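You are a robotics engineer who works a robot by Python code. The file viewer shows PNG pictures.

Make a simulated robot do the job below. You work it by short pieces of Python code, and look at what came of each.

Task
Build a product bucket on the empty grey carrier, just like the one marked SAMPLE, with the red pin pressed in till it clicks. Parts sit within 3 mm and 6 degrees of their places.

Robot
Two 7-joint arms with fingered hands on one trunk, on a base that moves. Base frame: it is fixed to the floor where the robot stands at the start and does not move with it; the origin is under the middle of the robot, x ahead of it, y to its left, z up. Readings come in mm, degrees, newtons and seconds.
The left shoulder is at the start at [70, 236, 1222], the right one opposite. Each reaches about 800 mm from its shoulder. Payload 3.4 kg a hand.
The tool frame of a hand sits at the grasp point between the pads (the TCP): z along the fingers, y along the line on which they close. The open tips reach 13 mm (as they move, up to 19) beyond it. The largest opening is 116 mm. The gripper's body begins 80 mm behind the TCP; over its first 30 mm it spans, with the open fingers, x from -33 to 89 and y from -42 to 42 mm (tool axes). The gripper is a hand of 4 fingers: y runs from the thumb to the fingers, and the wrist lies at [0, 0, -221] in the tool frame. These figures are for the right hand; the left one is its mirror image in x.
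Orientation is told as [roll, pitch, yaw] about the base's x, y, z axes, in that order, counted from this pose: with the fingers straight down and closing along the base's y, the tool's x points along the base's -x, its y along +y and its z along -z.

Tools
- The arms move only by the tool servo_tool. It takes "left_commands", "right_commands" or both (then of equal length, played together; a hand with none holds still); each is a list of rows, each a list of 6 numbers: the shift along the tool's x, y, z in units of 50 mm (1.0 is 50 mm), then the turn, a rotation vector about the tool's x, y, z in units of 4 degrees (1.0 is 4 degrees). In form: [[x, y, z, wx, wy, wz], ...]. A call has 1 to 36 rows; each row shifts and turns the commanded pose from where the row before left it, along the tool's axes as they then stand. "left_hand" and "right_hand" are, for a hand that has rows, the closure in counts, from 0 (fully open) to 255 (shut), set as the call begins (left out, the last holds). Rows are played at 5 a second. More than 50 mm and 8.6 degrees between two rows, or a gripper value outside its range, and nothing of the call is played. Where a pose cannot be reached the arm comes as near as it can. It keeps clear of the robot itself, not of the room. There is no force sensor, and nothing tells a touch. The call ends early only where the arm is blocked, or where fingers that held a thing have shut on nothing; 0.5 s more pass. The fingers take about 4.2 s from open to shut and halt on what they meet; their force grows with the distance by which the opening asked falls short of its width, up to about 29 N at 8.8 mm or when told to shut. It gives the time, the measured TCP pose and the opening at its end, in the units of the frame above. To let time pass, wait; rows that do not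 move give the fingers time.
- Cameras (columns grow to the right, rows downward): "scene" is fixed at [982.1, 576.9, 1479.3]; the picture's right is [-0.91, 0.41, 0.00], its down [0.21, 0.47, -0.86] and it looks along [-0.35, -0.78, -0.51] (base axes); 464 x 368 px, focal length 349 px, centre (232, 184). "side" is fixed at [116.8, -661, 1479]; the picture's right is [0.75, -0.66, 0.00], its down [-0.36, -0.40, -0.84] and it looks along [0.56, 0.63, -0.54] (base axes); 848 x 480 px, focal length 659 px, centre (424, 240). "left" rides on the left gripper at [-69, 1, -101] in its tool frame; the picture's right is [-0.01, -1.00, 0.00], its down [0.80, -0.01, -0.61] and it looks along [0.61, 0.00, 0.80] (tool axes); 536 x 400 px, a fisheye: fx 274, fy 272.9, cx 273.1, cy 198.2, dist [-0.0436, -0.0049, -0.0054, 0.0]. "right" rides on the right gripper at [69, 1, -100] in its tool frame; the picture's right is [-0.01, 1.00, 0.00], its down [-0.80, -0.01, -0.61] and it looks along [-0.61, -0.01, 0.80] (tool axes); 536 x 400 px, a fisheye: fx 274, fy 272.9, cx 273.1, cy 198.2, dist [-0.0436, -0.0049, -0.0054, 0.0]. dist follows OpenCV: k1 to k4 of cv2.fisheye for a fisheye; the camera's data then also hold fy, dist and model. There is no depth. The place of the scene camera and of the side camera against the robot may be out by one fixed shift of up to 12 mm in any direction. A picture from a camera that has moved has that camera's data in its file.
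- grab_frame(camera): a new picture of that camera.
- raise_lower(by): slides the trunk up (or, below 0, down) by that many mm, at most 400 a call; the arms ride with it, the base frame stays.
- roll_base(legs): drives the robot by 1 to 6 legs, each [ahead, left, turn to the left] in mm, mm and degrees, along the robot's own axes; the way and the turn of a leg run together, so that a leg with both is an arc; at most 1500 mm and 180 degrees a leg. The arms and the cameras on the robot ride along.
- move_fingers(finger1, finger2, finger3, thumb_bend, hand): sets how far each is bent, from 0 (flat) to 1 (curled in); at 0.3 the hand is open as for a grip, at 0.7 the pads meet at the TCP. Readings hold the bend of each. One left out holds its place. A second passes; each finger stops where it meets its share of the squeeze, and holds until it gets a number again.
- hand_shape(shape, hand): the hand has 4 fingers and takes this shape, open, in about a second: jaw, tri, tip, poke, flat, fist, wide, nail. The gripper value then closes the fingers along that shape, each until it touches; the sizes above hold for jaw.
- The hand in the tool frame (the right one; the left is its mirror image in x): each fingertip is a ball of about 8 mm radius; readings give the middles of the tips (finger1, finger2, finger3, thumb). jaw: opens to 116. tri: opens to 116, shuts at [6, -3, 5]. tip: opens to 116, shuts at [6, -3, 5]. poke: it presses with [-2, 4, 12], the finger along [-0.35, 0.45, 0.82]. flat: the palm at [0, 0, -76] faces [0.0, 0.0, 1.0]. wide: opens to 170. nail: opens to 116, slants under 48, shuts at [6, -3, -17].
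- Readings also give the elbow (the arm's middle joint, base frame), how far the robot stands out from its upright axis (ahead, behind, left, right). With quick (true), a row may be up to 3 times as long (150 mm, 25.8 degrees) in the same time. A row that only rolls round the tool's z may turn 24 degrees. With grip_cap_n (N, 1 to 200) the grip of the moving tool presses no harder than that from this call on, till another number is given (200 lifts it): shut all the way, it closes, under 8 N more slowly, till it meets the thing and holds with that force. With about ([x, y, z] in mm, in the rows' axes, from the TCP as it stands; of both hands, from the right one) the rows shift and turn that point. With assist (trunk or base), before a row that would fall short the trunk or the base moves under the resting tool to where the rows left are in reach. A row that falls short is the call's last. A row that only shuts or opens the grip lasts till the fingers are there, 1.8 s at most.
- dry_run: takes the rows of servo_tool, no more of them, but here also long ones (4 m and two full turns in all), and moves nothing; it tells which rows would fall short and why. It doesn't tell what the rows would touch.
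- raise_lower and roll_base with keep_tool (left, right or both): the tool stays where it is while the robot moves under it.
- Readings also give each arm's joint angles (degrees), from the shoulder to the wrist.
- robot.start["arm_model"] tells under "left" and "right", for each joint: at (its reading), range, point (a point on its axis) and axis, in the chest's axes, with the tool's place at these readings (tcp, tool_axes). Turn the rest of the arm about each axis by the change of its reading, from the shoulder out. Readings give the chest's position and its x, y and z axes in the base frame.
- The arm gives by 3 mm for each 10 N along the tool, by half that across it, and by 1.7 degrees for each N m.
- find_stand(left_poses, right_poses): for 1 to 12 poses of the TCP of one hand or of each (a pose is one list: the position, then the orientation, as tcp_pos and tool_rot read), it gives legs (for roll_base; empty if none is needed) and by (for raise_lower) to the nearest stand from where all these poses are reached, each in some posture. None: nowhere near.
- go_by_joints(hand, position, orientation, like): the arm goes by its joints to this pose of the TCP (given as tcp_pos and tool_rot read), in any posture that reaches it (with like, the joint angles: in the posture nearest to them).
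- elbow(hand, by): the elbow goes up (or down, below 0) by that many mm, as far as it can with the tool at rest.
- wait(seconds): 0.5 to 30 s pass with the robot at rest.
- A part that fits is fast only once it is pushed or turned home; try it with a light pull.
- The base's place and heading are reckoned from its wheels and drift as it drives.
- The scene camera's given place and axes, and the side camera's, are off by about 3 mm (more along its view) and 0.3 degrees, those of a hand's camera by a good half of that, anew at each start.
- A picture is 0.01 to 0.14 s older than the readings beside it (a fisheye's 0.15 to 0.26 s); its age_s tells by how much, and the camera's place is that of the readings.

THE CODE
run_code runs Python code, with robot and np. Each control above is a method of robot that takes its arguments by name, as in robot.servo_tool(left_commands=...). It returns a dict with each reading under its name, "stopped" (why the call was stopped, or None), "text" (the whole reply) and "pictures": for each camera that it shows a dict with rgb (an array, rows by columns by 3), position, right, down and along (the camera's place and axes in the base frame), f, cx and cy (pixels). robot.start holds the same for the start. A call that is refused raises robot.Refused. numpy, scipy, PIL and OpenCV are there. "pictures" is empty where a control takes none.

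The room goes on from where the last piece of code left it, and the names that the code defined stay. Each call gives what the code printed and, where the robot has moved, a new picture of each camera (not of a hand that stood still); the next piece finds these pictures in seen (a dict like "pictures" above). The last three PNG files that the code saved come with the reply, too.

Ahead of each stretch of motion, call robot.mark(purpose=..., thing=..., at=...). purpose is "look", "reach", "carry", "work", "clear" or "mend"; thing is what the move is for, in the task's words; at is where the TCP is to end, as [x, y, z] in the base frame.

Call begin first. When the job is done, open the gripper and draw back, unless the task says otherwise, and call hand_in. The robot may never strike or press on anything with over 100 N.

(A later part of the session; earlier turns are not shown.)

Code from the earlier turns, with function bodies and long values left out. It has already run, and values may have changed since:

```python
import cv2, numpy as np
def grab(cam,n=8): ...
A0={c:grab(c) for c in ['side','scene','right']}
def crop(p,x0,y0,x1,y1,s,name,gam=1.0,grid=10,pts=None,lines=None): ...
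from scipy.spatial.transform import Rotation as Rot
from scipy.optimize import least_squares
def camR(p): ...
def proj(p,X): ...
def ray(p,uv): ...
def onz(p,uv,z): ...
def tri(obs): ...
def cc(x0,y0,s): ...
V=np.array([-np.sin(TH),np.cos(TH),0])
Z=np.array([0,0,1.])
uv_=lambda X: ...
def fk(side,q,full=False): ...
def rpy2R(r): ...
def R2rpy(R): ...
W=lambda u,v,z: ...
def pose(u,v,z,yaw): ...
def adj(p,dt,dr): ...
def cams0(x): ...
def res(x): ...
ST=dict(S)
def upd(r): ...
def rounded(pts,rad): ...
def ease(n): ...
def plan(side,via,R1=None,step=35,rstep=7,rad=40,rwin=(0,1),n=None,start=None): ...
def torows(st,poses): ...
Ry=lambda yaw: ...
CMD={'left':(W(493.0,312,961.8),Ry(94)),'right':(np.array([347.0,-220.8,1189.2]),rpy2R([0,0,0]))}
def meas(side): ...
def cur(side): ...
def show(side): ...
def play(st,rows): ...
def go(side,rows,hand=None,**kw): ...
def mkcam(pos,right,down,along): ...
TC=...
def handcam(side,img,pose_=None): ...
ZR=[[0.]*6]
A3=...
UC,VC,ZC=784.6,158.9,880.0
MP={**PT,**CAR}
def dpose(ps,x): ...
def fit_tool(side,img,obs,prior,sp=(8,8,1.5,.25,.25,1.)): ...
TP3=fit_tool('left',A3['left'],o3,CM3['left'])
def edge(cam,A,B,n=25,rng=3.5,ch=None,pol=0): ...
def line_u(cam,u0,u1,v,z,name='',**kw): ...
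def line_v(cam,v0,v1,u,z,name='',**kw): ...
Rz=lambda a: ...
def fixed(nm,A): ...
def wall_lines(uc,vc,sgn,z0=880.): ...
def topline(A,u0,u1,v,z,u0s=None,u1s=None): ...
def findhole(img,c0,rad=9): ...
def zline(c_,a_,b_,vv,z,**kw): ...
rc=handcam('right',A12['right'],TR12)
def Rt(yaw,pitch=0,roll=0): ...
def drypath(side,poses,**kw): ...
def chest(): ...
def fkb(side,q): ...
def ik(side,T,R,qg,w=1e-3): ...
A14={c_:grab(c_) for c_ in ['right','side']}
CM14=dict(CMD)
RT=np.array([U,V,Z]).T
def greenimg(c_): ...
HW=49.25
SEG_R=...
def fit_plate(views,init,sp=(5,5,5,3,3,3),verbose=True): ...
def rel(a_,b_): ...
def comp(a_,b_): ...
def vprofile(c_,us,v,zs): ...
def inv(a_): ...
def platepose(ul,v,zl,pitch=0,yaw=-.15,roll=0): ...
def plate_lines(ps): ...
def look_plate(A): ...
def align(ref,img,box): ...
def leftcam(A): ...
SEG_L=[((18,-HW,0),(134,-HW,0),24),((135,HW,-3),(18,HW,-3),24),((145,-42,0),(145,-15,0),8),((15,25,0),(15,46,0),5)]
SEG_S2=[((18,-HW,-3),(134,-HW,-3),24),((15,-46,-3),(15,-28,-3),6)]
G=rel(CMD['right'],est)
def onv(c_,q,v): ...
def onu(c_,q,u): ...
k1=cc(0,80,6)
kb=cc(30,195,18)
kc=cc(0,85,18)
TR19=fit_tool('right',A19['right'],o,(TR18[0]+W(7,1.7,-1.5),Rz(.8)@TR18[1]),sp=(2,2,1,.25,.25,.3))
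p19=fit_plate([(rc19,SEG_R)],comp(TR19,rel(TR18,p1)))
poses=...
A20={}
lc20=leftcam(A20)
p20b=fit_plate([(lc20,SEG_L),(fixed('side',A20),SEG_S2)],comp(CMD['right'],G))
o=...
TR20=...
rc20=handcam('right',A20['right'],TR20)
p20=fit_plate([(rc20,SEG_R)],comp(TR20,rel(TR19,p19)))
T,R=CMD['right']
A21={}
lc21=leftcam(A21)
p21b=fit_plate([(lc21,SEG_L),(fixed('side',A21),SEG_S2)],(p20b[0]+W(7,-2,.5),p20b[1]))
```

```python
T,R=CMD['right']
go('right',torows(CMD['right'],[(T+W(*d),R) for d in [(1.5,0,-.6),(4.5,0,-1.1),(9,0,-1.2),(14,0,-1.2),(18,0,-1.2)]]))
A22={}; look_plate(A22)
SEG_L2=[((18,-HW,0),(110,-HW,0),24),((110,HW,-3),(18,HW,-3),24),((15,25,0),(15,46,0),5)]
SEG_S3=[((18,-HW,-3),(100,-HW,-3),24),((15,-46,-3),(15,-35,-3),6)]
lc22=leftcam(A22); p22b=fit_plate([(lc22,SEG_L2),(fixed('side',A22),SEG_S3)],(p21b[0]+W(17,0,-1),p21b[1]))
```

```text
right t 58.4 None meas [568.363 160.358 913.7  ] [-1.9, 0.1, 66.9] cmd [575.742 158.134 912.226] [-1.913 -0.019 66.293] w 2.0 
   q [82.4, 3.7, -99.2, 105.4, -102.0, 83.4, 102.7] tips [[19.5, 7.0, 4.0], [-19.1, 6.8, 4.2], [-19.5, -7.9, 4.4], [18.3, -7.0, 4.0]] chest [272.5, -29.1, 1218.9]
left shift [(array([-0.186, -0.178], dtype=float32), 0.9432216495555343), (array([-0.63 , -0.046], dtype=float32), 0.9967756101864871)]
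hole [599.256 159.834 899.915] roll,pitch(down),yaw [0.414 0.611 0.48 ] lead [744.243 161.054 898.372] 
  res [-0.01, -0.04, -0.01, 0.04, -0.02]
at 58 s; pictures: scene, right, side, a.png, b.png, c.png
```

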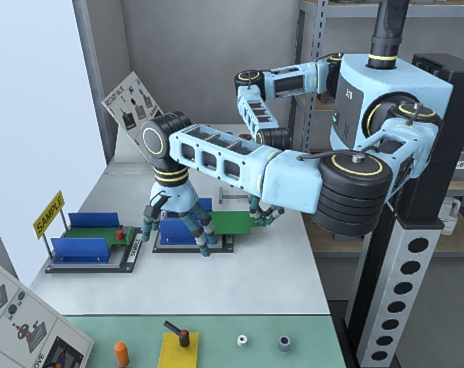

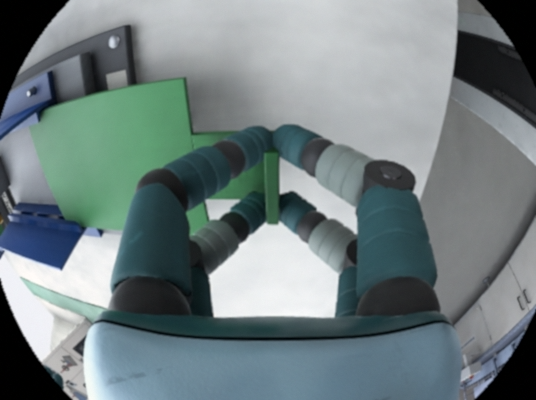

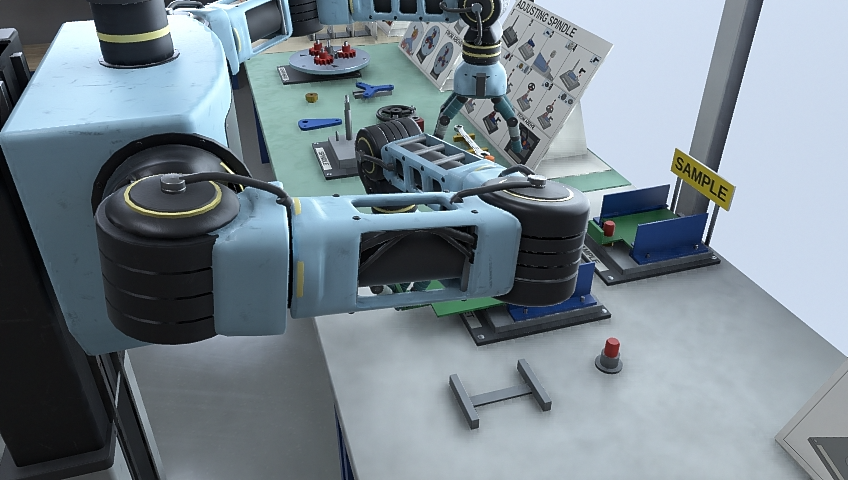

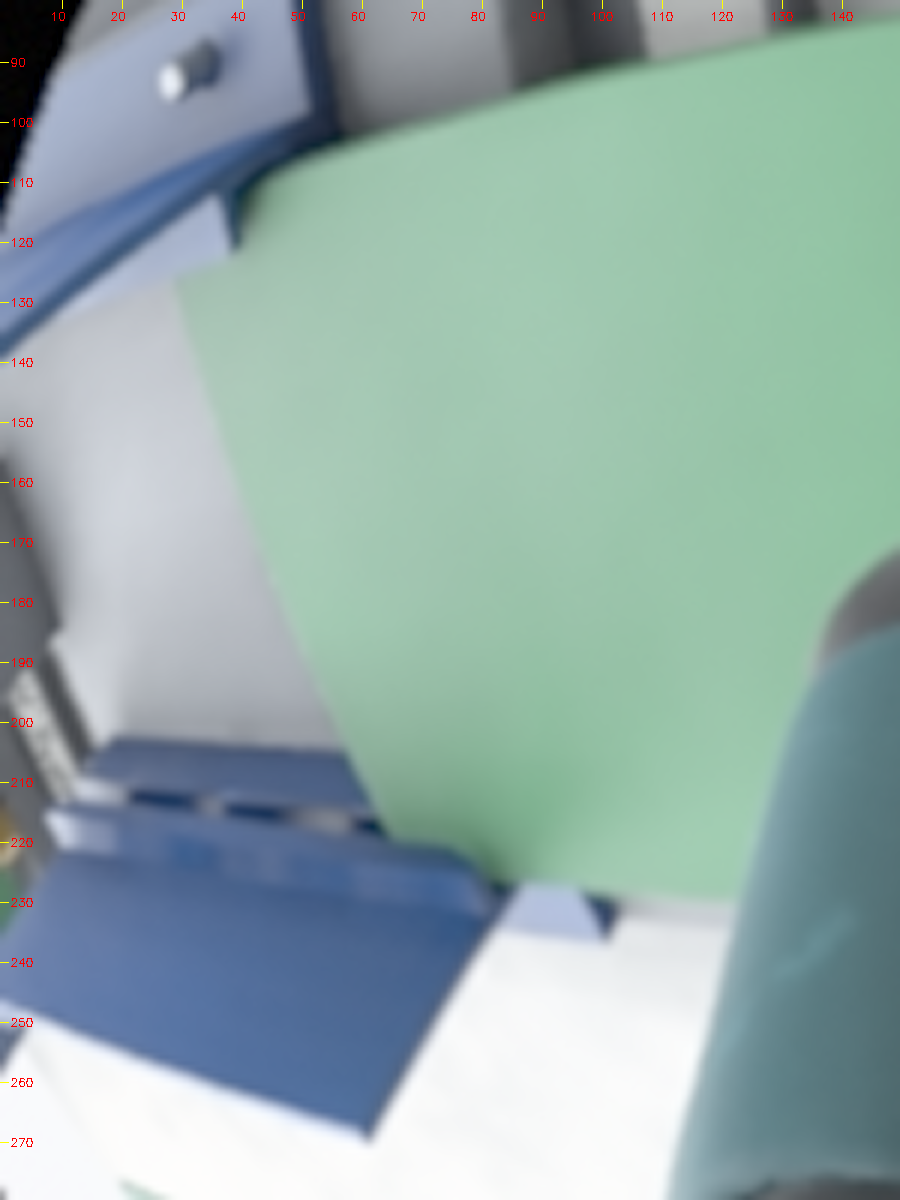

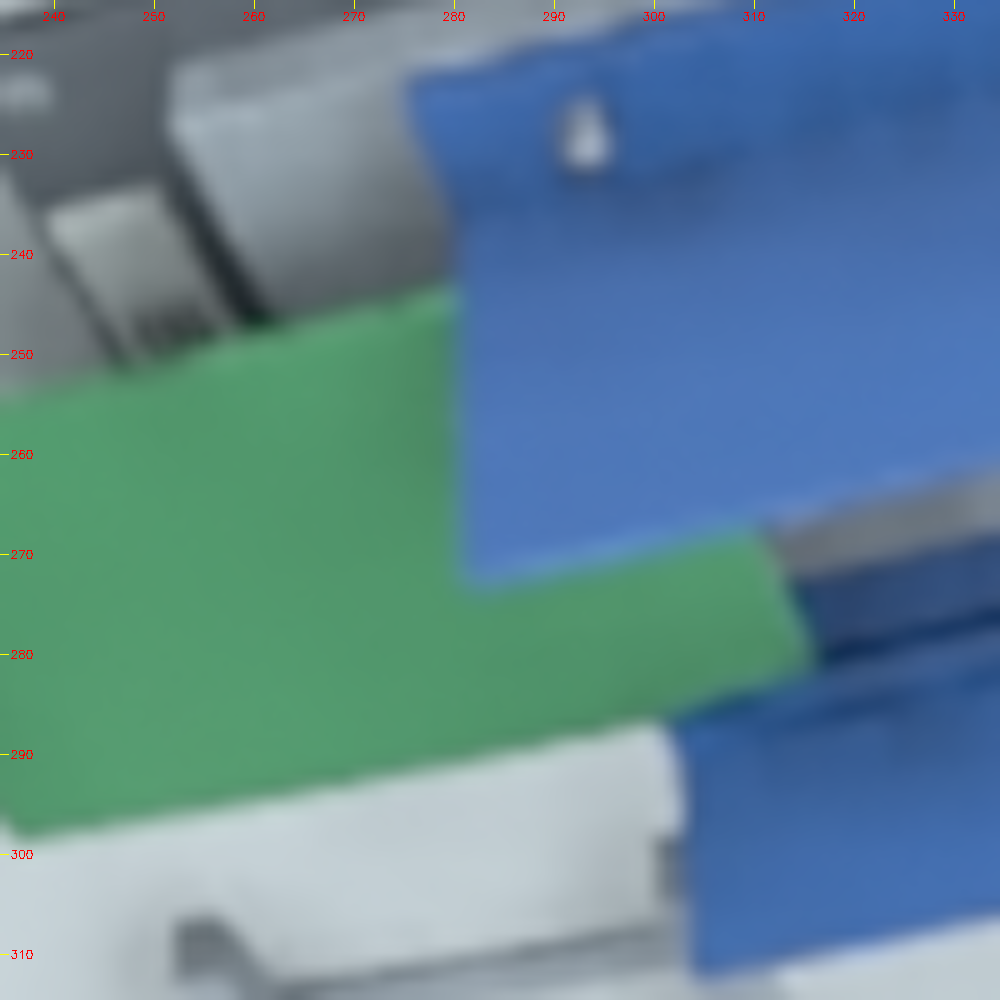

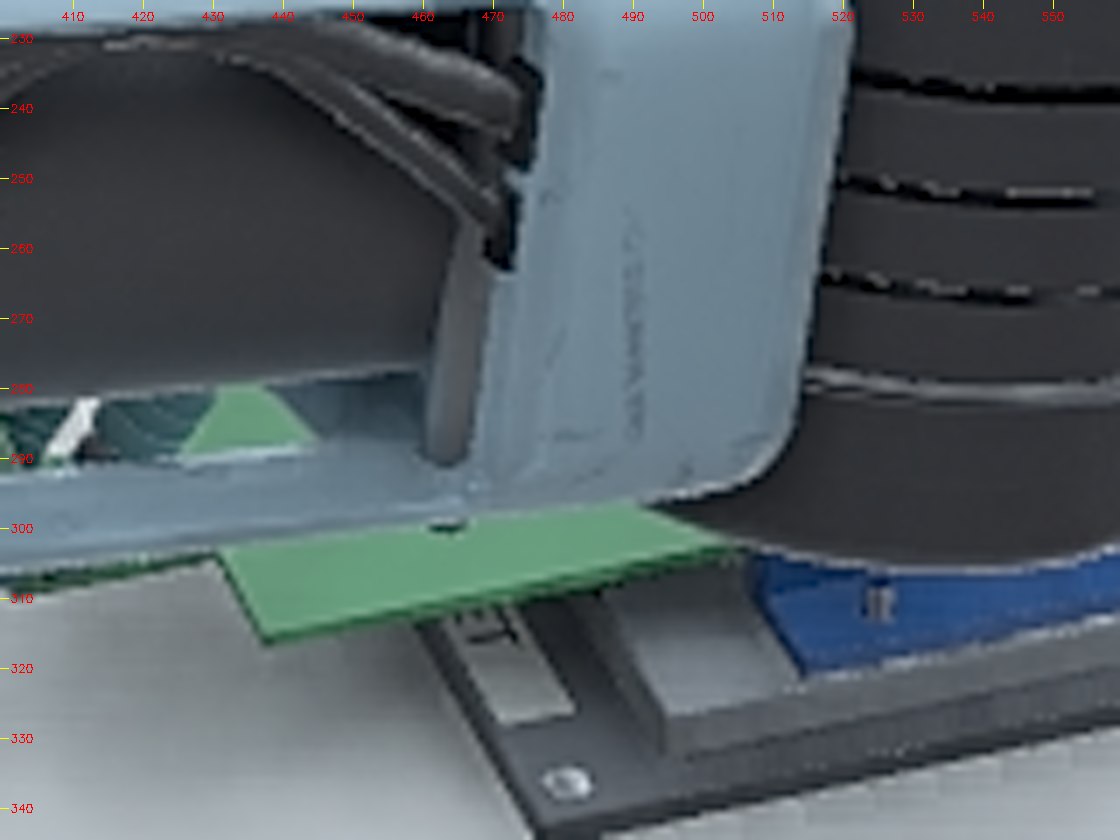

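```python
T,R=CMD['right']
us=[3,10,20,32,45,58,71,83,93,100,104,106.3,107.5]
go('right',torows(CMD['right'],[(T+W(u_,-.3*u_/107,-.7*min(1,u_/40)),R) for u_ in us]))
A23={}; look_plate(A23)
crop(A23['right'],0,40,320,300,4,'a.png',0.6,grid=20)
crop(A23['side'],430,215,630,350,6,'c.png',0.7)
```

```text
right t 61.3 None meas [675.915 162.129 912.2  ] [-1.9, 0.1, 67.0] cmd [683.242 157.833 911.526] [-1.913 -0.019 66.293] w 2.0 
   q [82.7, 2.8, -97.1, 84.5, -98.7, 81.8, 82.4] tips [[19.2, 8.7, 4.3], [-19.1, 6.8, 4.2], [-19.5, -7.9, 4.4], [18.3, -7.0, 4.0]] chest [272.6, -29.1, 1218.9]
at 61 s; pictures: scene, right, side, b.png, a.png, c.png
```

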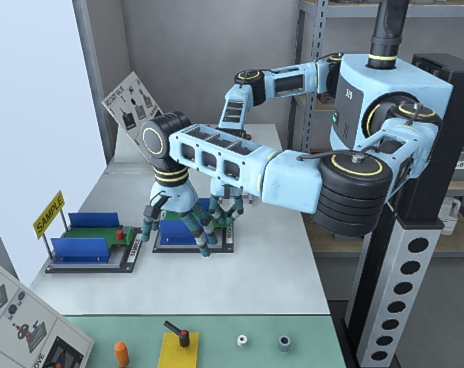

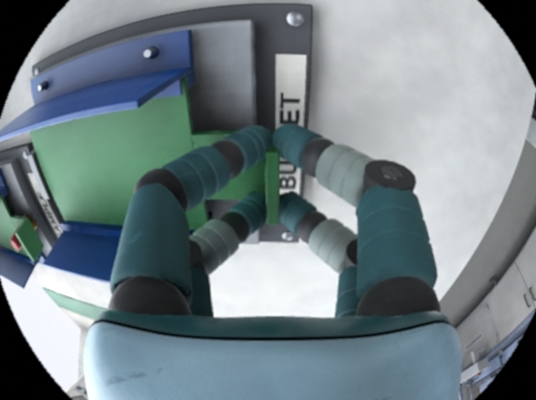

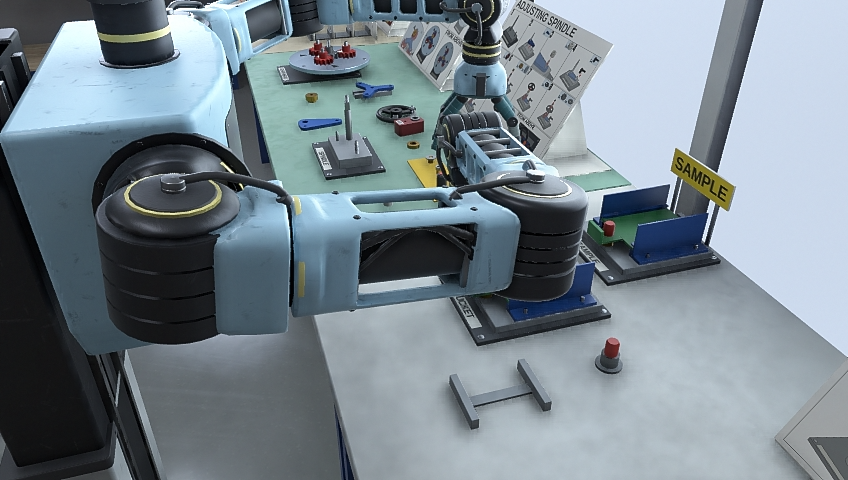

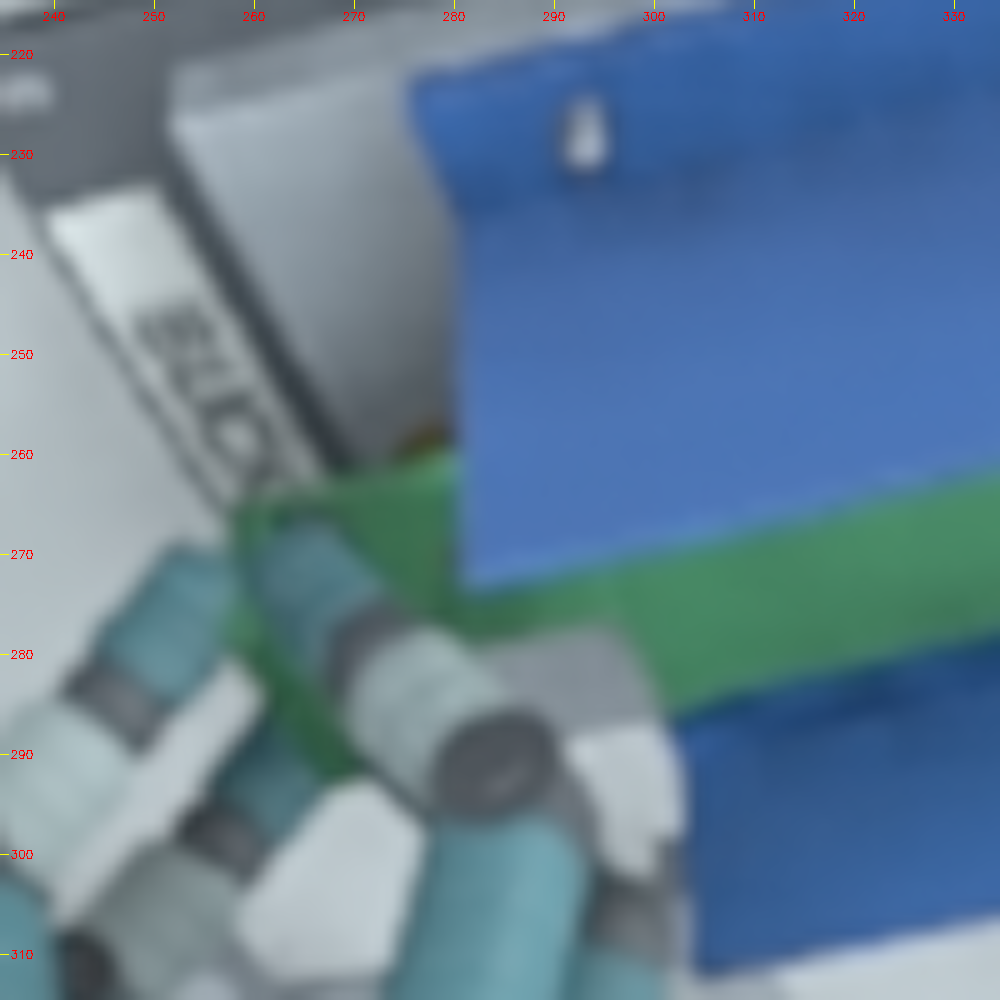

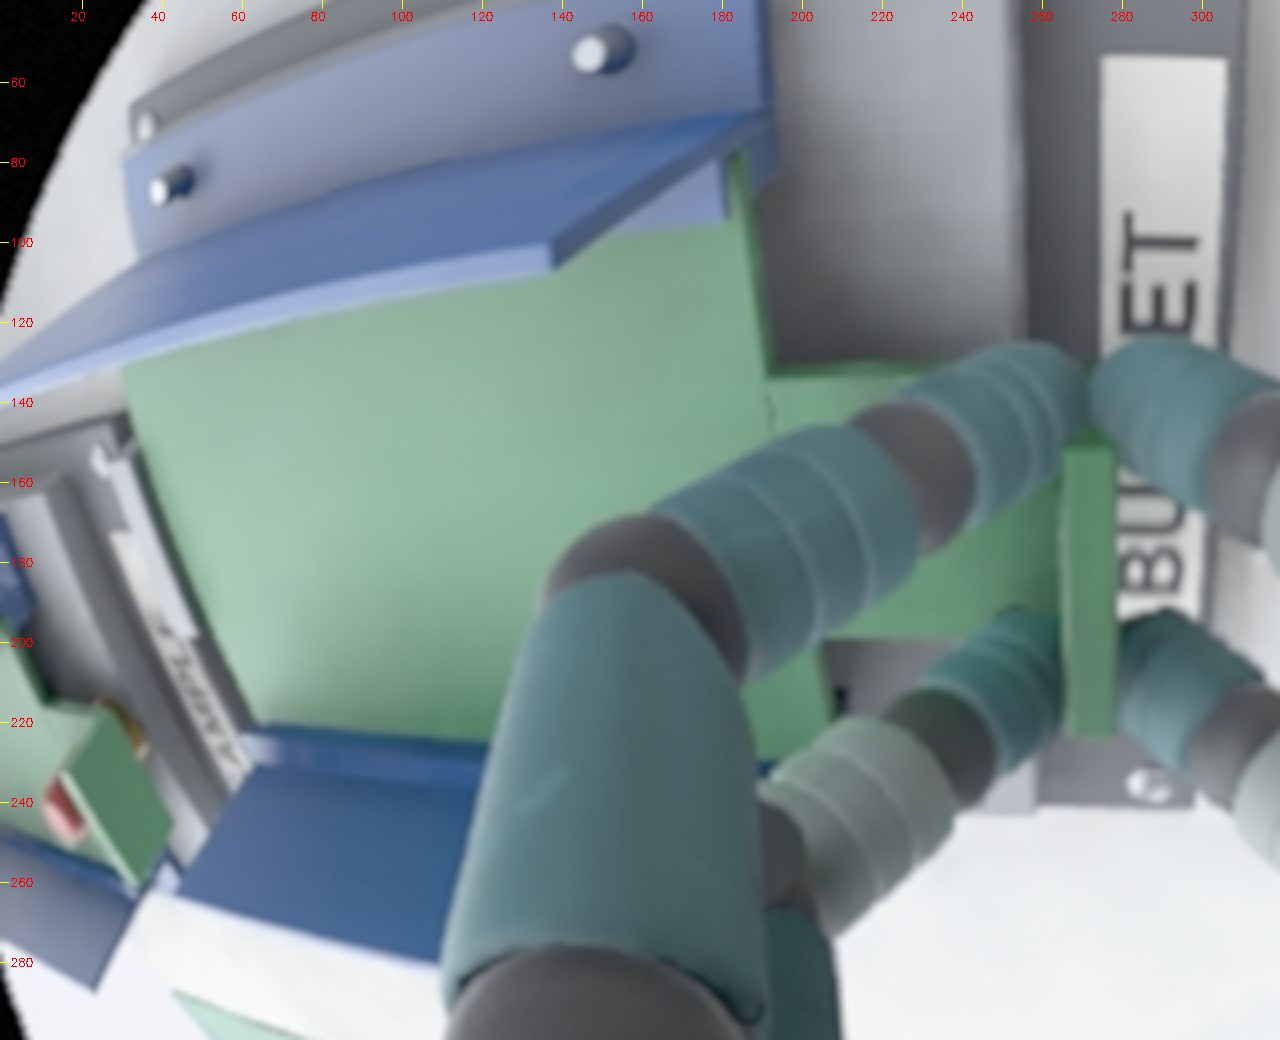

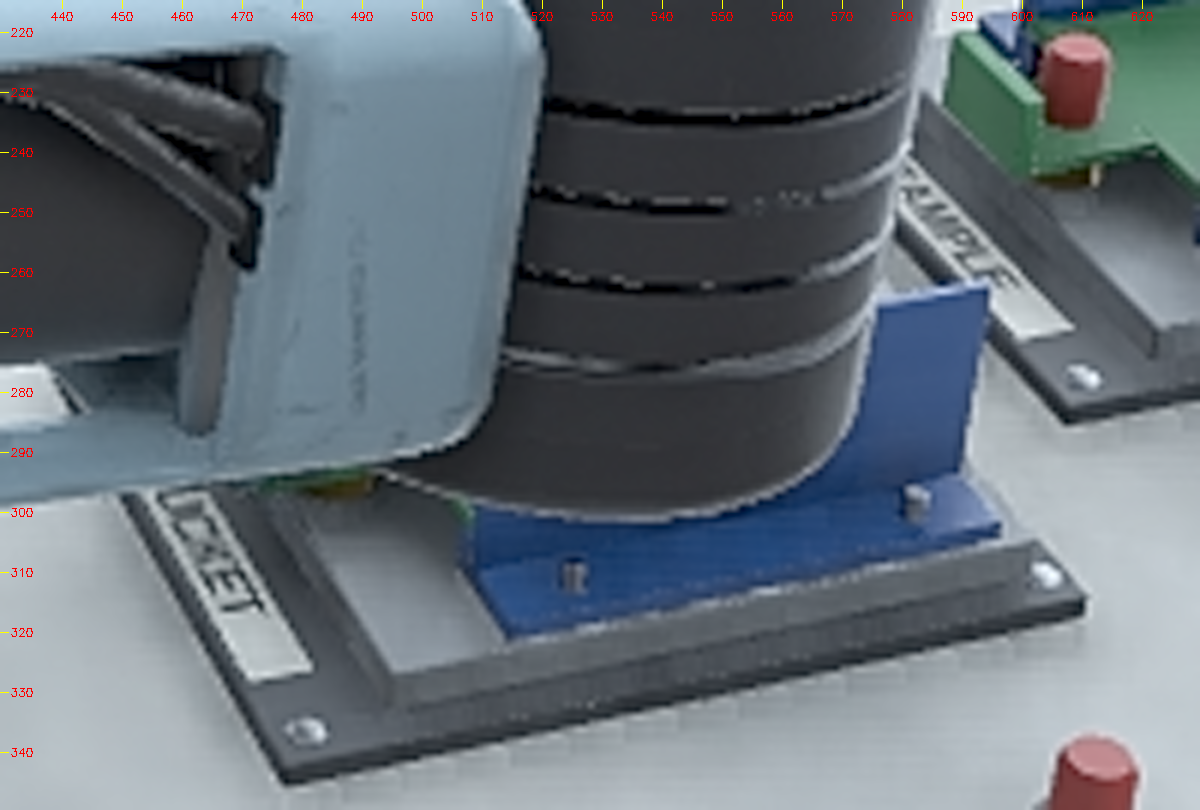

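```python
k1=cc(0,40,4)
o=[(W(UC-45,VC-63.9,892.8),k1(588,54),.4),(W(UC+45,VC-64.1,892.8),k1(159,190),.4),('sFR',np.array([294.5,18.8]),1),('sFL',k1(1150,784),.8),('S_pin',k1(62,808),1),(W(690.5,VC+75,880.6),k1(1037,813),1)]
TR23=fit_tool('right',A23['right'],o,(A23['cmd'][0]+W(-1.3,-3.2,.7),Rz(.5)@A23['cmd'][1]),sp=(2,2,1.5,.25,.25,.3))
rc23=handcam('right',A23['right'],TR23); g23=greenimg(rc23)
g14=greenimg(handcam('right',A14['right'],(CM14['right'][0]+Z*1.5,CM14['right'][1])))
h14=uv_(onz(g14,cc(170,40,6)(417,468),880.4)); print('hole14',h14)
line_v(g14,-62,-45,591,877.4,'front14',rng=3); line_u(g14,575,588,-40,877.4,'neckR14',rng=3); line_u(g14,558,574,0,880.4,'neckL14',rng=3); line_v(g14,-30,-5,549,900.5,'tab14',rng=3)
line_v(g23,VC-42,VC-25,720,894.5,'front23',rng=3); line_u(g23,704,717,VC-20,894.5,'neckR23',rng=3); line_u(g23,702,715,VC+20,897.5,'neckL23',rng=3); line_v(g23,VC-15,VC+3,678,917.6,'tab23',rng=3); line_v(g23,VC-30,VC+35,849,897.5,'back23',rng=3)
line_v(rc23,VC-70,VC-25,690.5,880.6,'carrier front',rng=3,ch=[1,1,1])
line_v(rc,VC-50,VC+70,690.5,880.6,'carrier front (A12)',rng=2,ch=[1,1,1]); print('bush A12',uv_(onz(rc,cc(300,20,6)(820,698),894.3)))
c3=handcam('left',A3['left'],TP3); print('bush A3',uv_(onz(c3,cc(100,0,5)(502,19),894.3)),'dFR',uv_(onz(c3,cc(100,0,5)(140,303),892.8)),'dFL',uv_(onz(c3,(294,41.5),892.8)))
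crop(rc23,15,135,75,215,12,'a.png',0.7,pts=proj(rc23,[W(849.6,VC+s_*20,z_) for s_ in(1,-1) for z_ in(897.5,902.5)]))
crop(A0['side'],560,250,595,290,20,'b.png',0.7,pts=proj(fixed('side',A0),[W(u_,VC+s_*20,z_) for s_ in(1,-1) for z_ in(880.6,902.5) for u_ in(849.6,855.6)]))
```

```text
dx [-2.297  2.511  1.487  0.226 -0.428 -0.43 ] tool [678.82  155.987 913.713] [-2.216 -0.396 66.365] 
 res [ 0.3 -0.2  0.1 -0.1 -0.3  0.1 -0.2  0.  -1.1  1.4 -0.3  1.7]
hole14 [577.037 -19.597 880.4  ]
front14 u at mid 592.08  angle 0.85  rms 0.03
neckR14 v-VC at mid -197.95  angle 0.66  rms 0.05
neckL14 v-VC at mid -159.01  angle 0.13  rms 0.02
tab14 u at mid 549.30  angle -0.63  rms 0.02
front23 u at mid 719.82  angle -2.46  rms 0.17
neckR23 v-VC at mid -20.28  angle 2.57  rms 0.10
neckL23 v-VC at mid 20.14  angle 1.85  rms 0.08
tab23 u at mid 676.60  angle 0.32  rms 0.01
back23 u at mid 851.81  angle -1.08  rms 0.12
carrier front u at mid 689.68  angle 2.16  rms 0.40
carrier front (A12) u at mid 689.64  angle 0.03  rms 0.88
bush A12 [703.761 159.515 894.3  ]
bush A3 [704.974 158.849 894.3  ] dFR [739.811  95.353 892.8  ] dFL [738.987 223.828 892.8  ]
at 61 s; pictures: a.png, b.png
```

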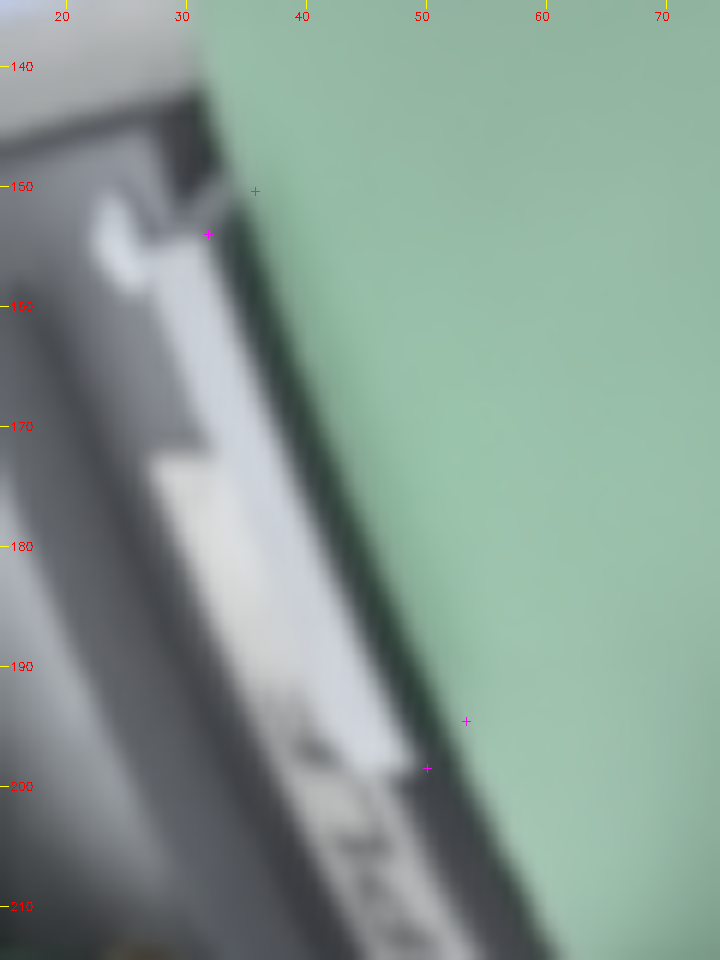

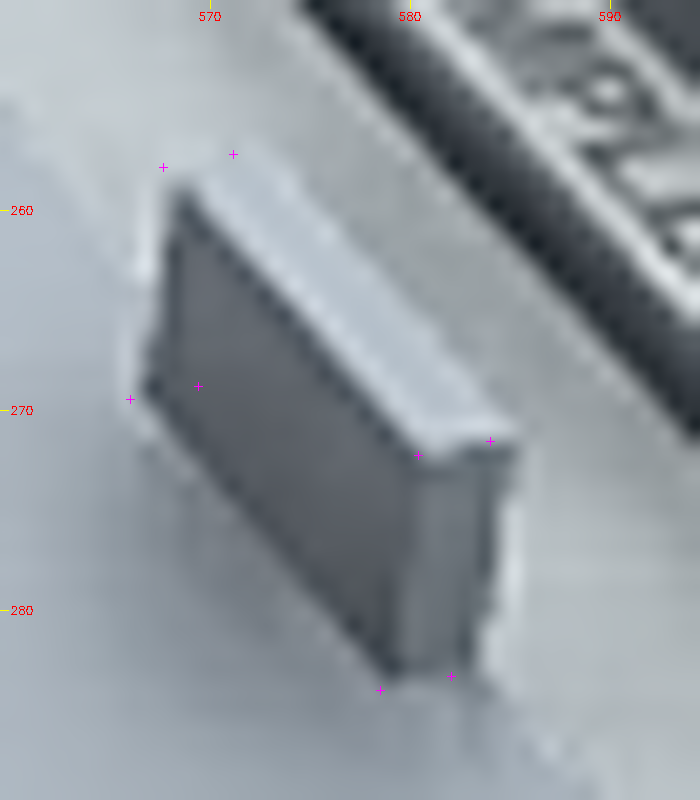

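```python
def onx(q,x): o_,d=ray(TC['right'],q); return o_+d*(x-o_[0])/d[0]
print('closed',[onx(q,19).round(1) for q in [(289,141),(322,158),(388,180),(405,305)]],[onx(q,19).round(1) for q in [(255,142),(223,160),(163,192),(148,305)]])
print('open30',[onx(q,19).round(1) for q in [(328,141),(355,158),(415,186),(405,305)]],[onx(q,19).round(1) for q in [(217,142),(190,160),(135,198),(148,305)]])
def fingers(op):
    a_=(op-5)/25.; out=[]
    K=np.array([[7.5,4.3,8],[21,-7,9.3],[43,-23,11.5],[36,-70,12]])*(1-a_)+a_*np.array([[24,5,8],[35,-8,9.3],[53,-27,11.5],[36,-70,12]])
    S_=np.vstack([np.linspace(K[i],K[i+1],10) for i in range(3)])
    return np.array([[x,s_*y,z,r_] for x in(19,-19) for s_ in(1,-1) for y,z,r_ in S_])
boxes={'tab':([677,VC-20,894],[682.7,VC+20,918]),'wl':([719.6,VC+50,880],[850,VC+53,941.5]),'wr':([719.6,VC-53,880],[850,VC-50,941.5]),'plate':([677,VC-50,894],[850,VC+50,897.7])}
def clear(T,R,op):
    F=fingers(op); Q=(F[:,:3]@R.T+T)@RT
    return {k:round(float((np.linalg.norm(Q-np.clip(Q,lo,hi),axis=1)-F[:,3]).min()),1) for k,(lo,hi) in boxes.items()}
def Rl(yaw,lean): return Ry(yaw)@Rot.from_euler('y',-lean,degrees=True).as_matrix()
print('tool z for lean 20',uv_(Rl(0,20)[:,2]))
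qn=np.array(ST['right_joint angles'])
for yaw,lean,gx in [(0,20,19),(0,30,19),(0,40,19),(5,30,19),(10,20,19),(10,30,19),(10,40,19),(15,30,19),(20,20,19),(20,30,19),(180,-20,-19),(180,-25,-19),(180,-30,-19),(180,0,19),(180,-5,19),(180,5,19),(0,0,-19)]:
    R=Rl(yaw,lean); T=W(704.9,VC,913)-R@[gx,0,4.5]; q,e=ik('right',T+W(-3,5,0),Rz(.6)@R,qn+[0,0,0,0,0,0,90-yaw],w=.02)
    print(yaw,lean,gx,clear(T,R,14),clear(T,R,25),q.round(),round(e,1))
```

```text
closed [array([19. ,  7.2,  3.7]), array([ 19. ,  19.2, -11.3]), array([ 19. ,  41.3, -26.3]), array([ 19. ,  29.6, -76. ])] [array([19. , -7.3,  3. ]), array([ 19. , -18.6, -12.3]), array([ 19. , -36.4, -32.7]), array([ 19. , -27.3, -75.5])]
open30 [array([19. , 24.3,  4.2]), array([ 19. ,  32.6, -10.8]), array([ 19. ,  51.3, -29.9]), array([ 19. ,  29.6, -76. ])] [array([ 19. , -24. ,   4.1]), array([ 19. , -32.2, -11.4]), array([ 19. , -46.3, -35.9]), array([ 19. , -27.3, -75.5])]
tool z for lean 20 [ 0.342 -0.    -0.94 ]
0 20 19 {'tab': 10.6, 'wl': 0.2, 'wr': 0.2, 'plate': 7.3} {'tab': 12.5, 'wl': -1.5, 'wr': -1.5, 'plate': 7.0} [  67.    3.  -83.   89. -133.   93.  172.] 0.0
0 30 19 {'tab': 8.8, 'wl': 3.6, 'wr': 3.6, 'plate': 7.3} {'tab': 11.2, 'wl': 1.9, 'wr': 1.9, 'plate': 7.0} [  58.    4.  -80.   96. -151.   97.  172.] 0.0
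0 40 19 {'tab': 7.0, 'wl': 6.2, 'wr': 6.2, 'plate': 7.3} {'tab': 9.9, 'wl': 4.6, 'wr': 4.6, 'plate': 7.0} [  54.    4.  -81.  100. -164.   98.  172.] 6.1
5 30 19 {'tab': 6.6, 'wl': 2.8, 'wr': 4.6, 'plate': 7.3} {'tab': 8.7, 'wl': 0.9, 'wr': 3.1, 'plate': 7.0} [  64.    6.  -84.   98. -145.   92.  172.] 0.0
10 20 19 {'tab': 6.5, 'wl': -2.0, 'wr': 3.0, 'plate': 7.3} {'tab': 7.7, 'wl': -4.0, 'wr': 1.7, 'plate': 7.0} [  85.    5. -101.   91. -115.   75.  172.] 0.0
10 30 19 {'tab': 4.5, 'wl': 2.1, 'wr': 5.7, 'plate': 7.3} {'tab': 6.3, 'wl': -0.0, 'wr': 4.4, 'plate': 7.0} [  70.    8.  -90.   99. -140.   86.  172.] 0.0
10 40 19 {'tab': 2.5, 'wl': 6.7, 'wr': 7.4, 'plate': 7.3} {'tab': 4.8, 'wl': 4.2, 'wr': 6.1, 'plate': 7.0} [  61.    9.  -87.  105. -158.   90.  172.] 0.0
15 30 19 {'tab': 2.3, 'wl': 1.9, 'wr': 5.2, 'plate': 7.3} {'tab': 3.8, 'wl': -0.5, 'wr': 4.5, 'plate': 7.0} [  77.    9.  -96.  101. -134.   79.  172.] 0.0
20 20 19 {'tab': 2.4, 'wl': -3.6, 'wr': -3.0, 'plate': 7.3} {'tab': 2.9, 'wl': -5.8, 'wr': -4.4, 'plate': 7.0} [  84.    7.  -99.   93. -116.   73.  161.] 0.0
20 30 19 {'tab': 0.4, 'wl': 2.4, 'wr': 0.9, 'plate': 7.3} {'tab': 1.3, 'wl': -0.2, 'wr': 0.2, 'plate': 7.0} [  83.   10. -101.  102. -130.   72.  171.] 0.0
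180 -20 -19 {'tab': 10.6, 'wl': 0.2, 'wr': 0.2, 'plate': 7.3} {'tab': 12.5, 'wl': -1.5, 'wr': -1.5, 'plate': 7.0} [  86.    3. -101.   89. -114.   78.    2.] 0.0
180 -25 -19 {'tab': 9.7, 'wl': 2.0, 'wr': 2.0, 'plate': 7.3} {'tab': 11.8, 'wl': 0.3, 'wr': 0.3, 'plate': 7.0} [  87.    3. -103.   93. -120.   79.    7.] 0.0
180 -30 -19 {'tab': 8.8, 'wl': 3.6, 'wr': 3.6, 'plate': 7.3} {'tab': 11.2, 'wl': 1.9, 'wr': 1.9, 'plate': 7.0} [  87.    2. -105.   96. -125.   80.   11.] 0.0
180 0 19 {'tab': 1.5, 'wl': 3.6, 'wr': 3.6, 'plate': 7.2} {'tab': 2.1, 'wl': 3.4, 'wr': 3.4, 'plate': 6.9} [ 83.   2. -96.  80. -96.  83. -11.] 0.0
180 -5 19 {'tab': 1.8, 'wl': 6.1, 'wr': 6.1, 'plate': 7.2} {'tab': 1.9, 'wl': 6.0, 'wr': 6.0, 'plate': 6.9} [  83.    2.  -98.   85. -101.   81.   -6.] 0.0
180 5 19 {'tab': 1.4, 'wl': 1.1, 'wr': 1.1, 'plate': 7.2} {'tab': 1.9, 'wl': 0.7, 'wr': 0.7, 'plate': 6.9} [ 81.   0. -94.  75. -92.  85. -15.] 0.0
0 0 -19 {'tab': 1.5, 'wl': 3.6, 'wr': 3.6, 'plate': 7.2} {'tab': 2.1, 'wl': 3.4, 'wr': 3.4, 'plate': 6.9} [ 83.   2. -96.  80. -96.  83. 169.] 0.0
at 61 s; pictures: none, as the robot has not moved
```

```python
OFF=W(-6,2.5,1)
T,R=CMD['right']
robot.mark(purpose='clear',thing='green floor plate',at=[float(x) for x in T+OFF+Z*55])
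go('right',torows(CMD['right'],[(T+W(-.5,0,0),R),(T+W(-1,0,0),R),(T+W(-1.5,0,0),R)]),hand=183)
A24={'right':grab('right')}; crop(A24['right'],170,110,300,230,8,'a.png',0.6)
robot.mark(purpose='reach',thing='red pin',at=[float(x) for x in W(796.5,-11,897)+OFF])
p=CMD['right'][0]
rows=plan('right',[p+Z*72,W(796.5,-11,984),W(796.5,-11,928)],Ry(180),rad=38,rwin=(.13,.95),rstep=8.4,step=35)
dr=robot.dry_run(right_commands=rows); print(len(rows),dr['text'])
st=CMD['right']; cl=[]
for w in rows:
    st=play(st,[w]); cl.append(min(clear(st[0]+W(-2,1,1),st[1],32).values()))
print(cl)
if 'every row is in reach' in dr['text'] and min(cl)>1:
    go('right',rows)
    A25={c_:grab(c_) for c_ in ['right','side','left']}; CM25=dict(CMD)
    hc=handcam('right',A25['right']); pp=proj(hc,[MP[k] for k in MP])
    crop(A25['right'],200,70,350,180,7,'b.png',0.7,grid=10,pts=np.vstack([pp,proj(TC['right'],ST['right_fingertips'])]))
    crop(A25['side'],430,215,630,350,6,'c.png',0.7)
```

```text
right t 62.9 None meas [676.229 162.16  912.1  ] [-2.0, 0.2, 67.0] cmd [681.742 157.833 911.526] [-1.913 -0.019 66.293] w 34.0 
   q [82.7, 2.7, -97.1, 84.5, -98.8, 81.8, 82.5] tips [[19.1, 24.4, 3.4], [-19.1, 25.0, 5.5], [-18.4, -24.9, 4.0], [17.2, -23.6, 3.9]] chest [272.8, -29.2, 1218.9]
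16 every row is in reach
right fingertips at the last pose, as now bent (base frame): [[728.0, -359.0, 925.0], [693.0, -344.0, 924.0], [713.0, -298.0, 925.0], [746.0, -314.0, 925.0]]
[8.3, 16.3, 27.0, 32.6, 33.2, 30.9, 31.8, 30.7, 32.1, 40.4, 53.5, 66.0, 67.3, 59.6, 53.9, 52.3]
right t 66.6 None meas [791.226  -6.264 929.1  ] [0.2, -0.4, 156.6] cmd [796.5 -11.  928. ] [  0.    0.  155.9] w 34.0 
   q [84.3, 24.0, -94.6, 77.3, -93.5, 82.2, -36.4] tips [[19.1, 24.4, 3.4], [-19.1, 25.0, 5.5], [-18.4, -24.9, 4.0], [17.2, -23.6, 3.9]] chest [273.6, -29.3, 1224.6]
at 67 s; pictures: scene, right, side, a.png, b.png, c.png
```

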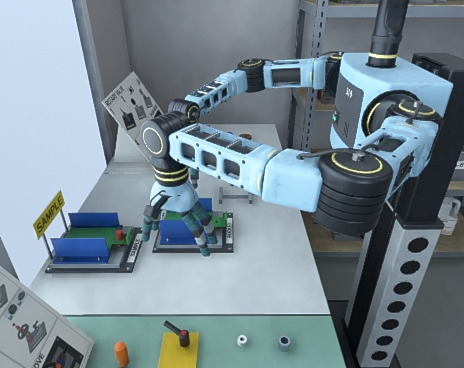

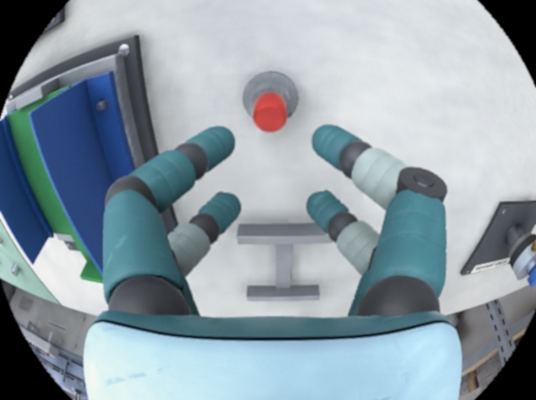

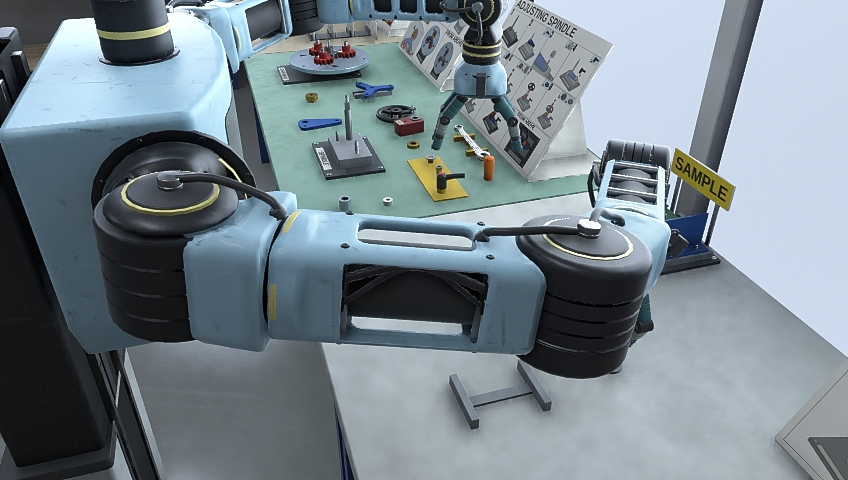

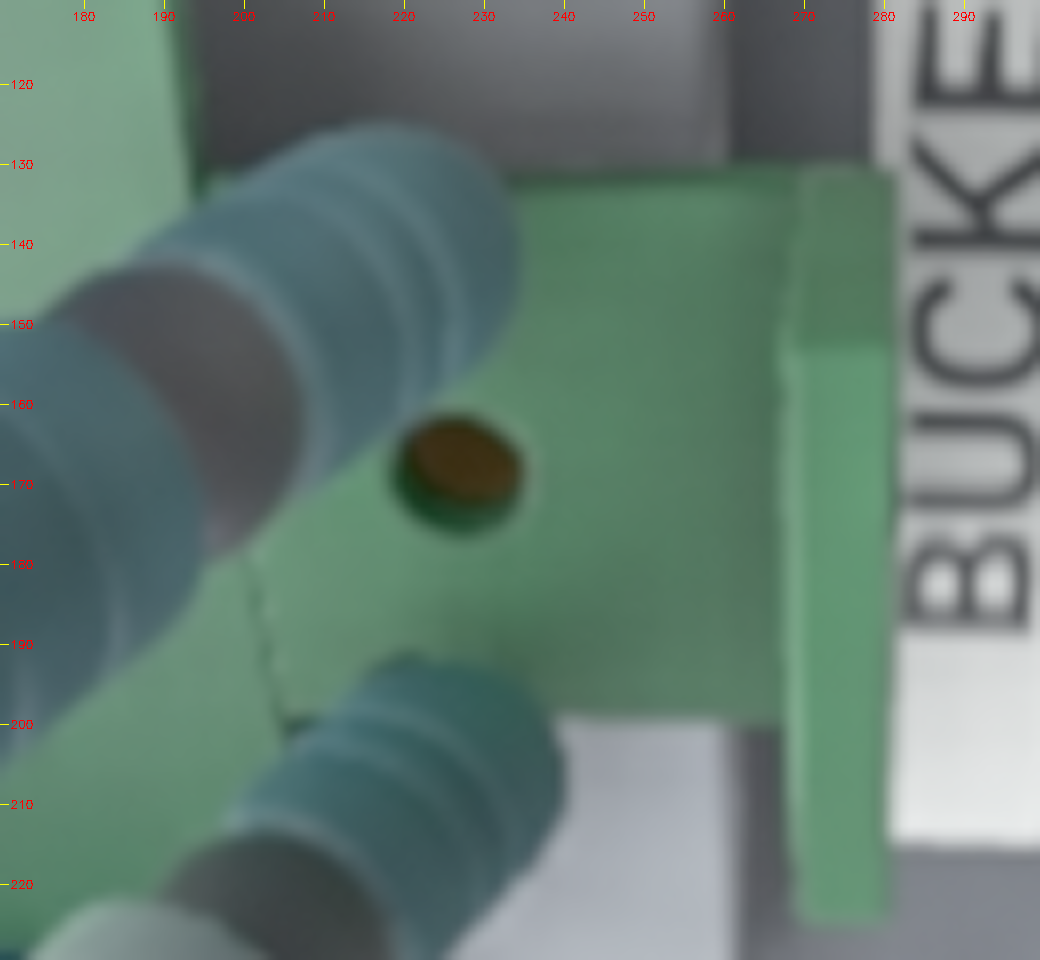

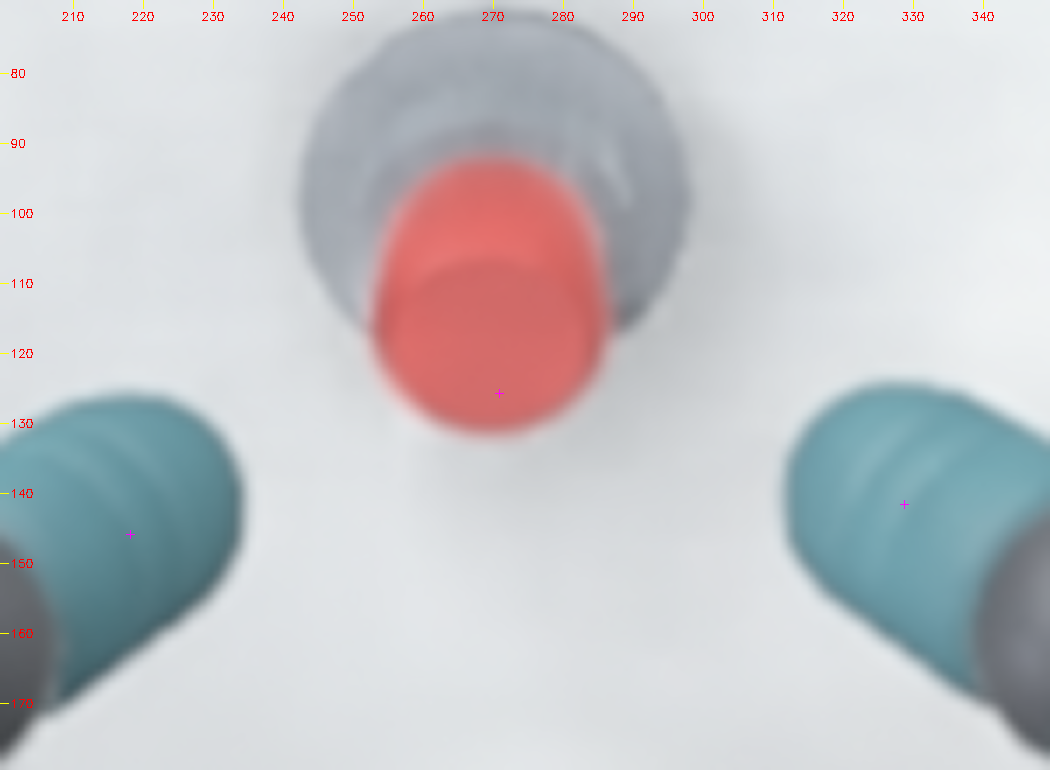

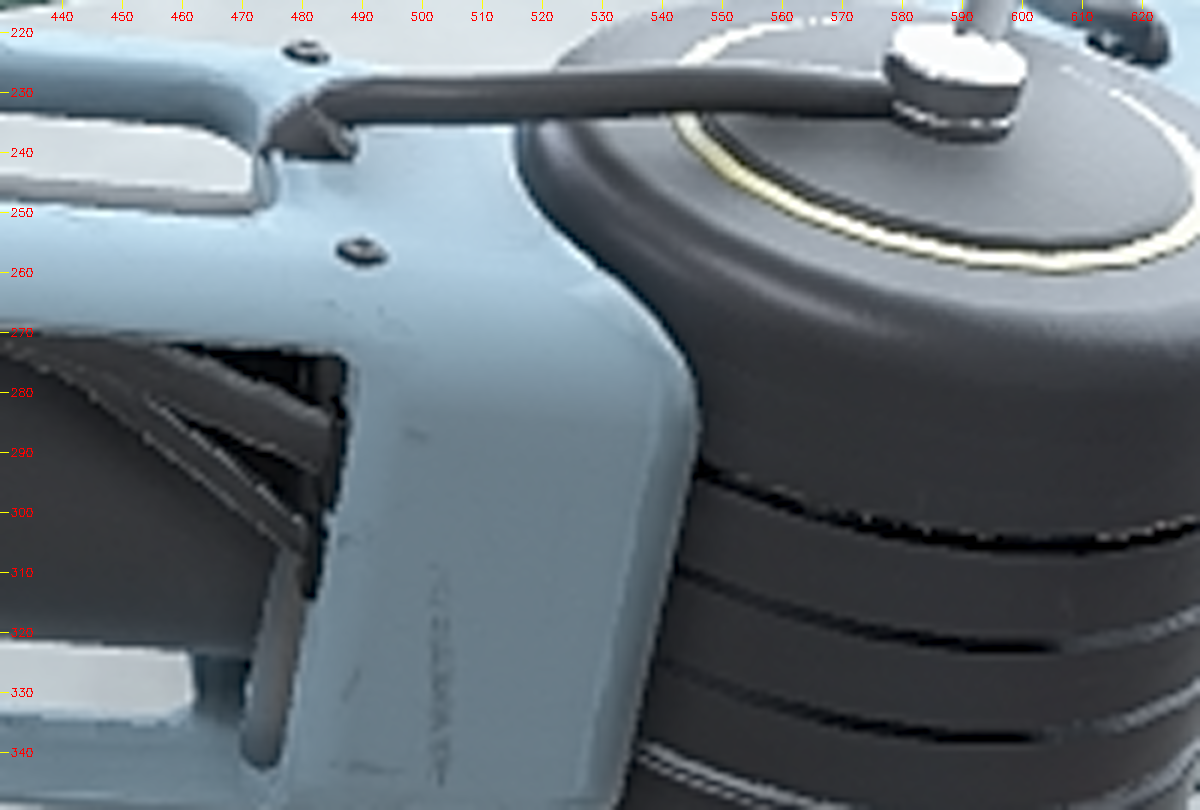

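```python
def redimg(c_):
    f=c_['f32']; return f[:,:,0]-f[:,:,1]
def cyl(c,ax,r_,h,n=60,ch=1.5):
    ax=np.array(ax,float); ax/=np.linalg.norm(ax); e1=np.cross(ax,[0,1,0.]); e1/=np.linalg.norm(e1); e2=np.cross(ax,e1); t=np.linspace(0,2*np.pi,n,endpoint=False)
    ring=np.cos(t)[:,None]*e1+np.sin(t)[:,None]*e2
    return np.vstack([c+ring*(r_-ch),c+ax*ch+ring*r_,c+ax*h+ring*r_])
def contour(img,box,thr=None):
    x0,y0,x1,y1=box; a_=cv2.resize(img[y0:y1,x0:x1].astype(np.float32),None,fx=8,fy=8,interpolation=cv2.INTER_CUBIC)
    thr=thr or np.median(a_[a_>a_.max()*.5])*.5
    cs,_=cv2.findContours((a_>thr).astype(np.uint8),cv2.RETR_EXTERNAL,cv2.CHAIN_APPROX_NONE); c_=max(cs,key=len)[::8,0]
    return (c_+.5)/8-.5+[x0,y0]
def hulld(pts,Q):
    from scipy.spatial import ConvexHull
    E=ConvexHull(pts).equations; return (Q@E[:,:2].T+E[:,2]).max(1)
Q=contour(redimg(A25['right']),(240,80,300,140))
for ztop in (25.5,27):
    so=least_squares(lambda x:hulld(proj(TC['right'],cyl(np.array([x[0],x[1],ztop]),[0,0,1],x[2],x[3])),Q),[22,0,8,22]); print(ztop,so.x,np.std(so.fun))
print('holder base',onz(TC['right'],(270.3,97.8),929-863.5))
Qs=contour(redimg(A0['side']),(598,330,625,362)); sd0=fixed('side',A0)
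so=least_squares(lambda x:hulld(proj(sd0,cyl(W(x[0],-10.3,x[1]),[0,0,-1],x[2],x[3])),Qs),[814,902,8,22]); print('side',so.x,np.std(so.fun))
Qs=contour(redimg(A0['side']),(598,215,620,242))
so=least_squares(lambda x:hulld(proj(sd0,cyl(W(x[0],228,x[1]),[0,0,-1],x[2],x[3])),Qs),[949,920,8,22]); print('sample',so.x,np.std(so.fun))
```

```text
25.5 [22.072 -1.401  8.36  17.565] 0.11659712312520701
27 [21.525 -1.427  8.457 17.751] 0.11659712313177398
holder base [20.658 -1.316 65.5  ]
side [814.673 901.642   8.499  20.059] 0.14364177305417786
sample [949.23  920.516   7.78   19.009] 0.5258572705108558
at 67 s; pictures: none, as the robot has not moved
```

```python
T,R=CMD['right']; T1=T+R@[3.0,-1.6,0]
go('right',plan('right',[T1-Z*12,T1-Z*31.5],step=14,rad=10))
A26={'right':grab('right')}
Q=contour(redimg(A26['right']),(240,100,305,180))
so=least_squares(lambda x:hulld(proj(TC['right'],cyl(np.array([x[0],x[1],-4.1]),[0,0,1],x[2],x[3])),Q),[19,0,8,20],loss='soft_l1',f_scale=.3); print(so.x,np.std(so.fun))
crop(A26['right'],200,90,350,200,6,'a.png',0.7)
if abs(so.x[0]-18.4)<1.2 and abs(so.x[1]-.3)<1.5:
    go('right',ZR,hand=255,grip_cap_n=16)
    A27={'right':grab('right')}; CM27=dict(CMD); crop(A27['right'],200,90,350,240,6,'b.png',0.7)
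```

```text
right t 68.0 None meas [795.211  -4.153 896.5  ] [0.1, -0.4, 156.6] cmd [799.5  -9.4 896.5] [  0.    0.  155.9] w 34.0 
   q [81.4, 22.2, -95.9, 73.9, -95.1, 79.1, -37.6] tips [[19.1, 24.4, 3.4], [-19.1, 25.0, 5.5], [-18.4, -24.9, 4.0], [17.2, -23.6, 3.9]] chest [273.7, -29.4, 1224.7]
[18.956  0.24   8.232 19.09 ] 0.38278390988864397
right t 70.5 None meas [795.079  -4.103 896.3  ] [0.1, -0.4, 156.6] cmd [799.5  -9.4 896.5] [  0.    0.  155.9] w 7.6 
   q [81.4, 22.3, -95.9, 74.0, -95.1, 79.1, -37.5] tips [[18.3, 15.0, 3.5], [-19.0, 4.4, 4.2], [-19.2, -6.3, 3.6], [17.5, -13.3, 4.7]] chest [273.8, -29.3, 1224.7]
at 71 s; pictures: scene, right, side, a.png, b.png
```

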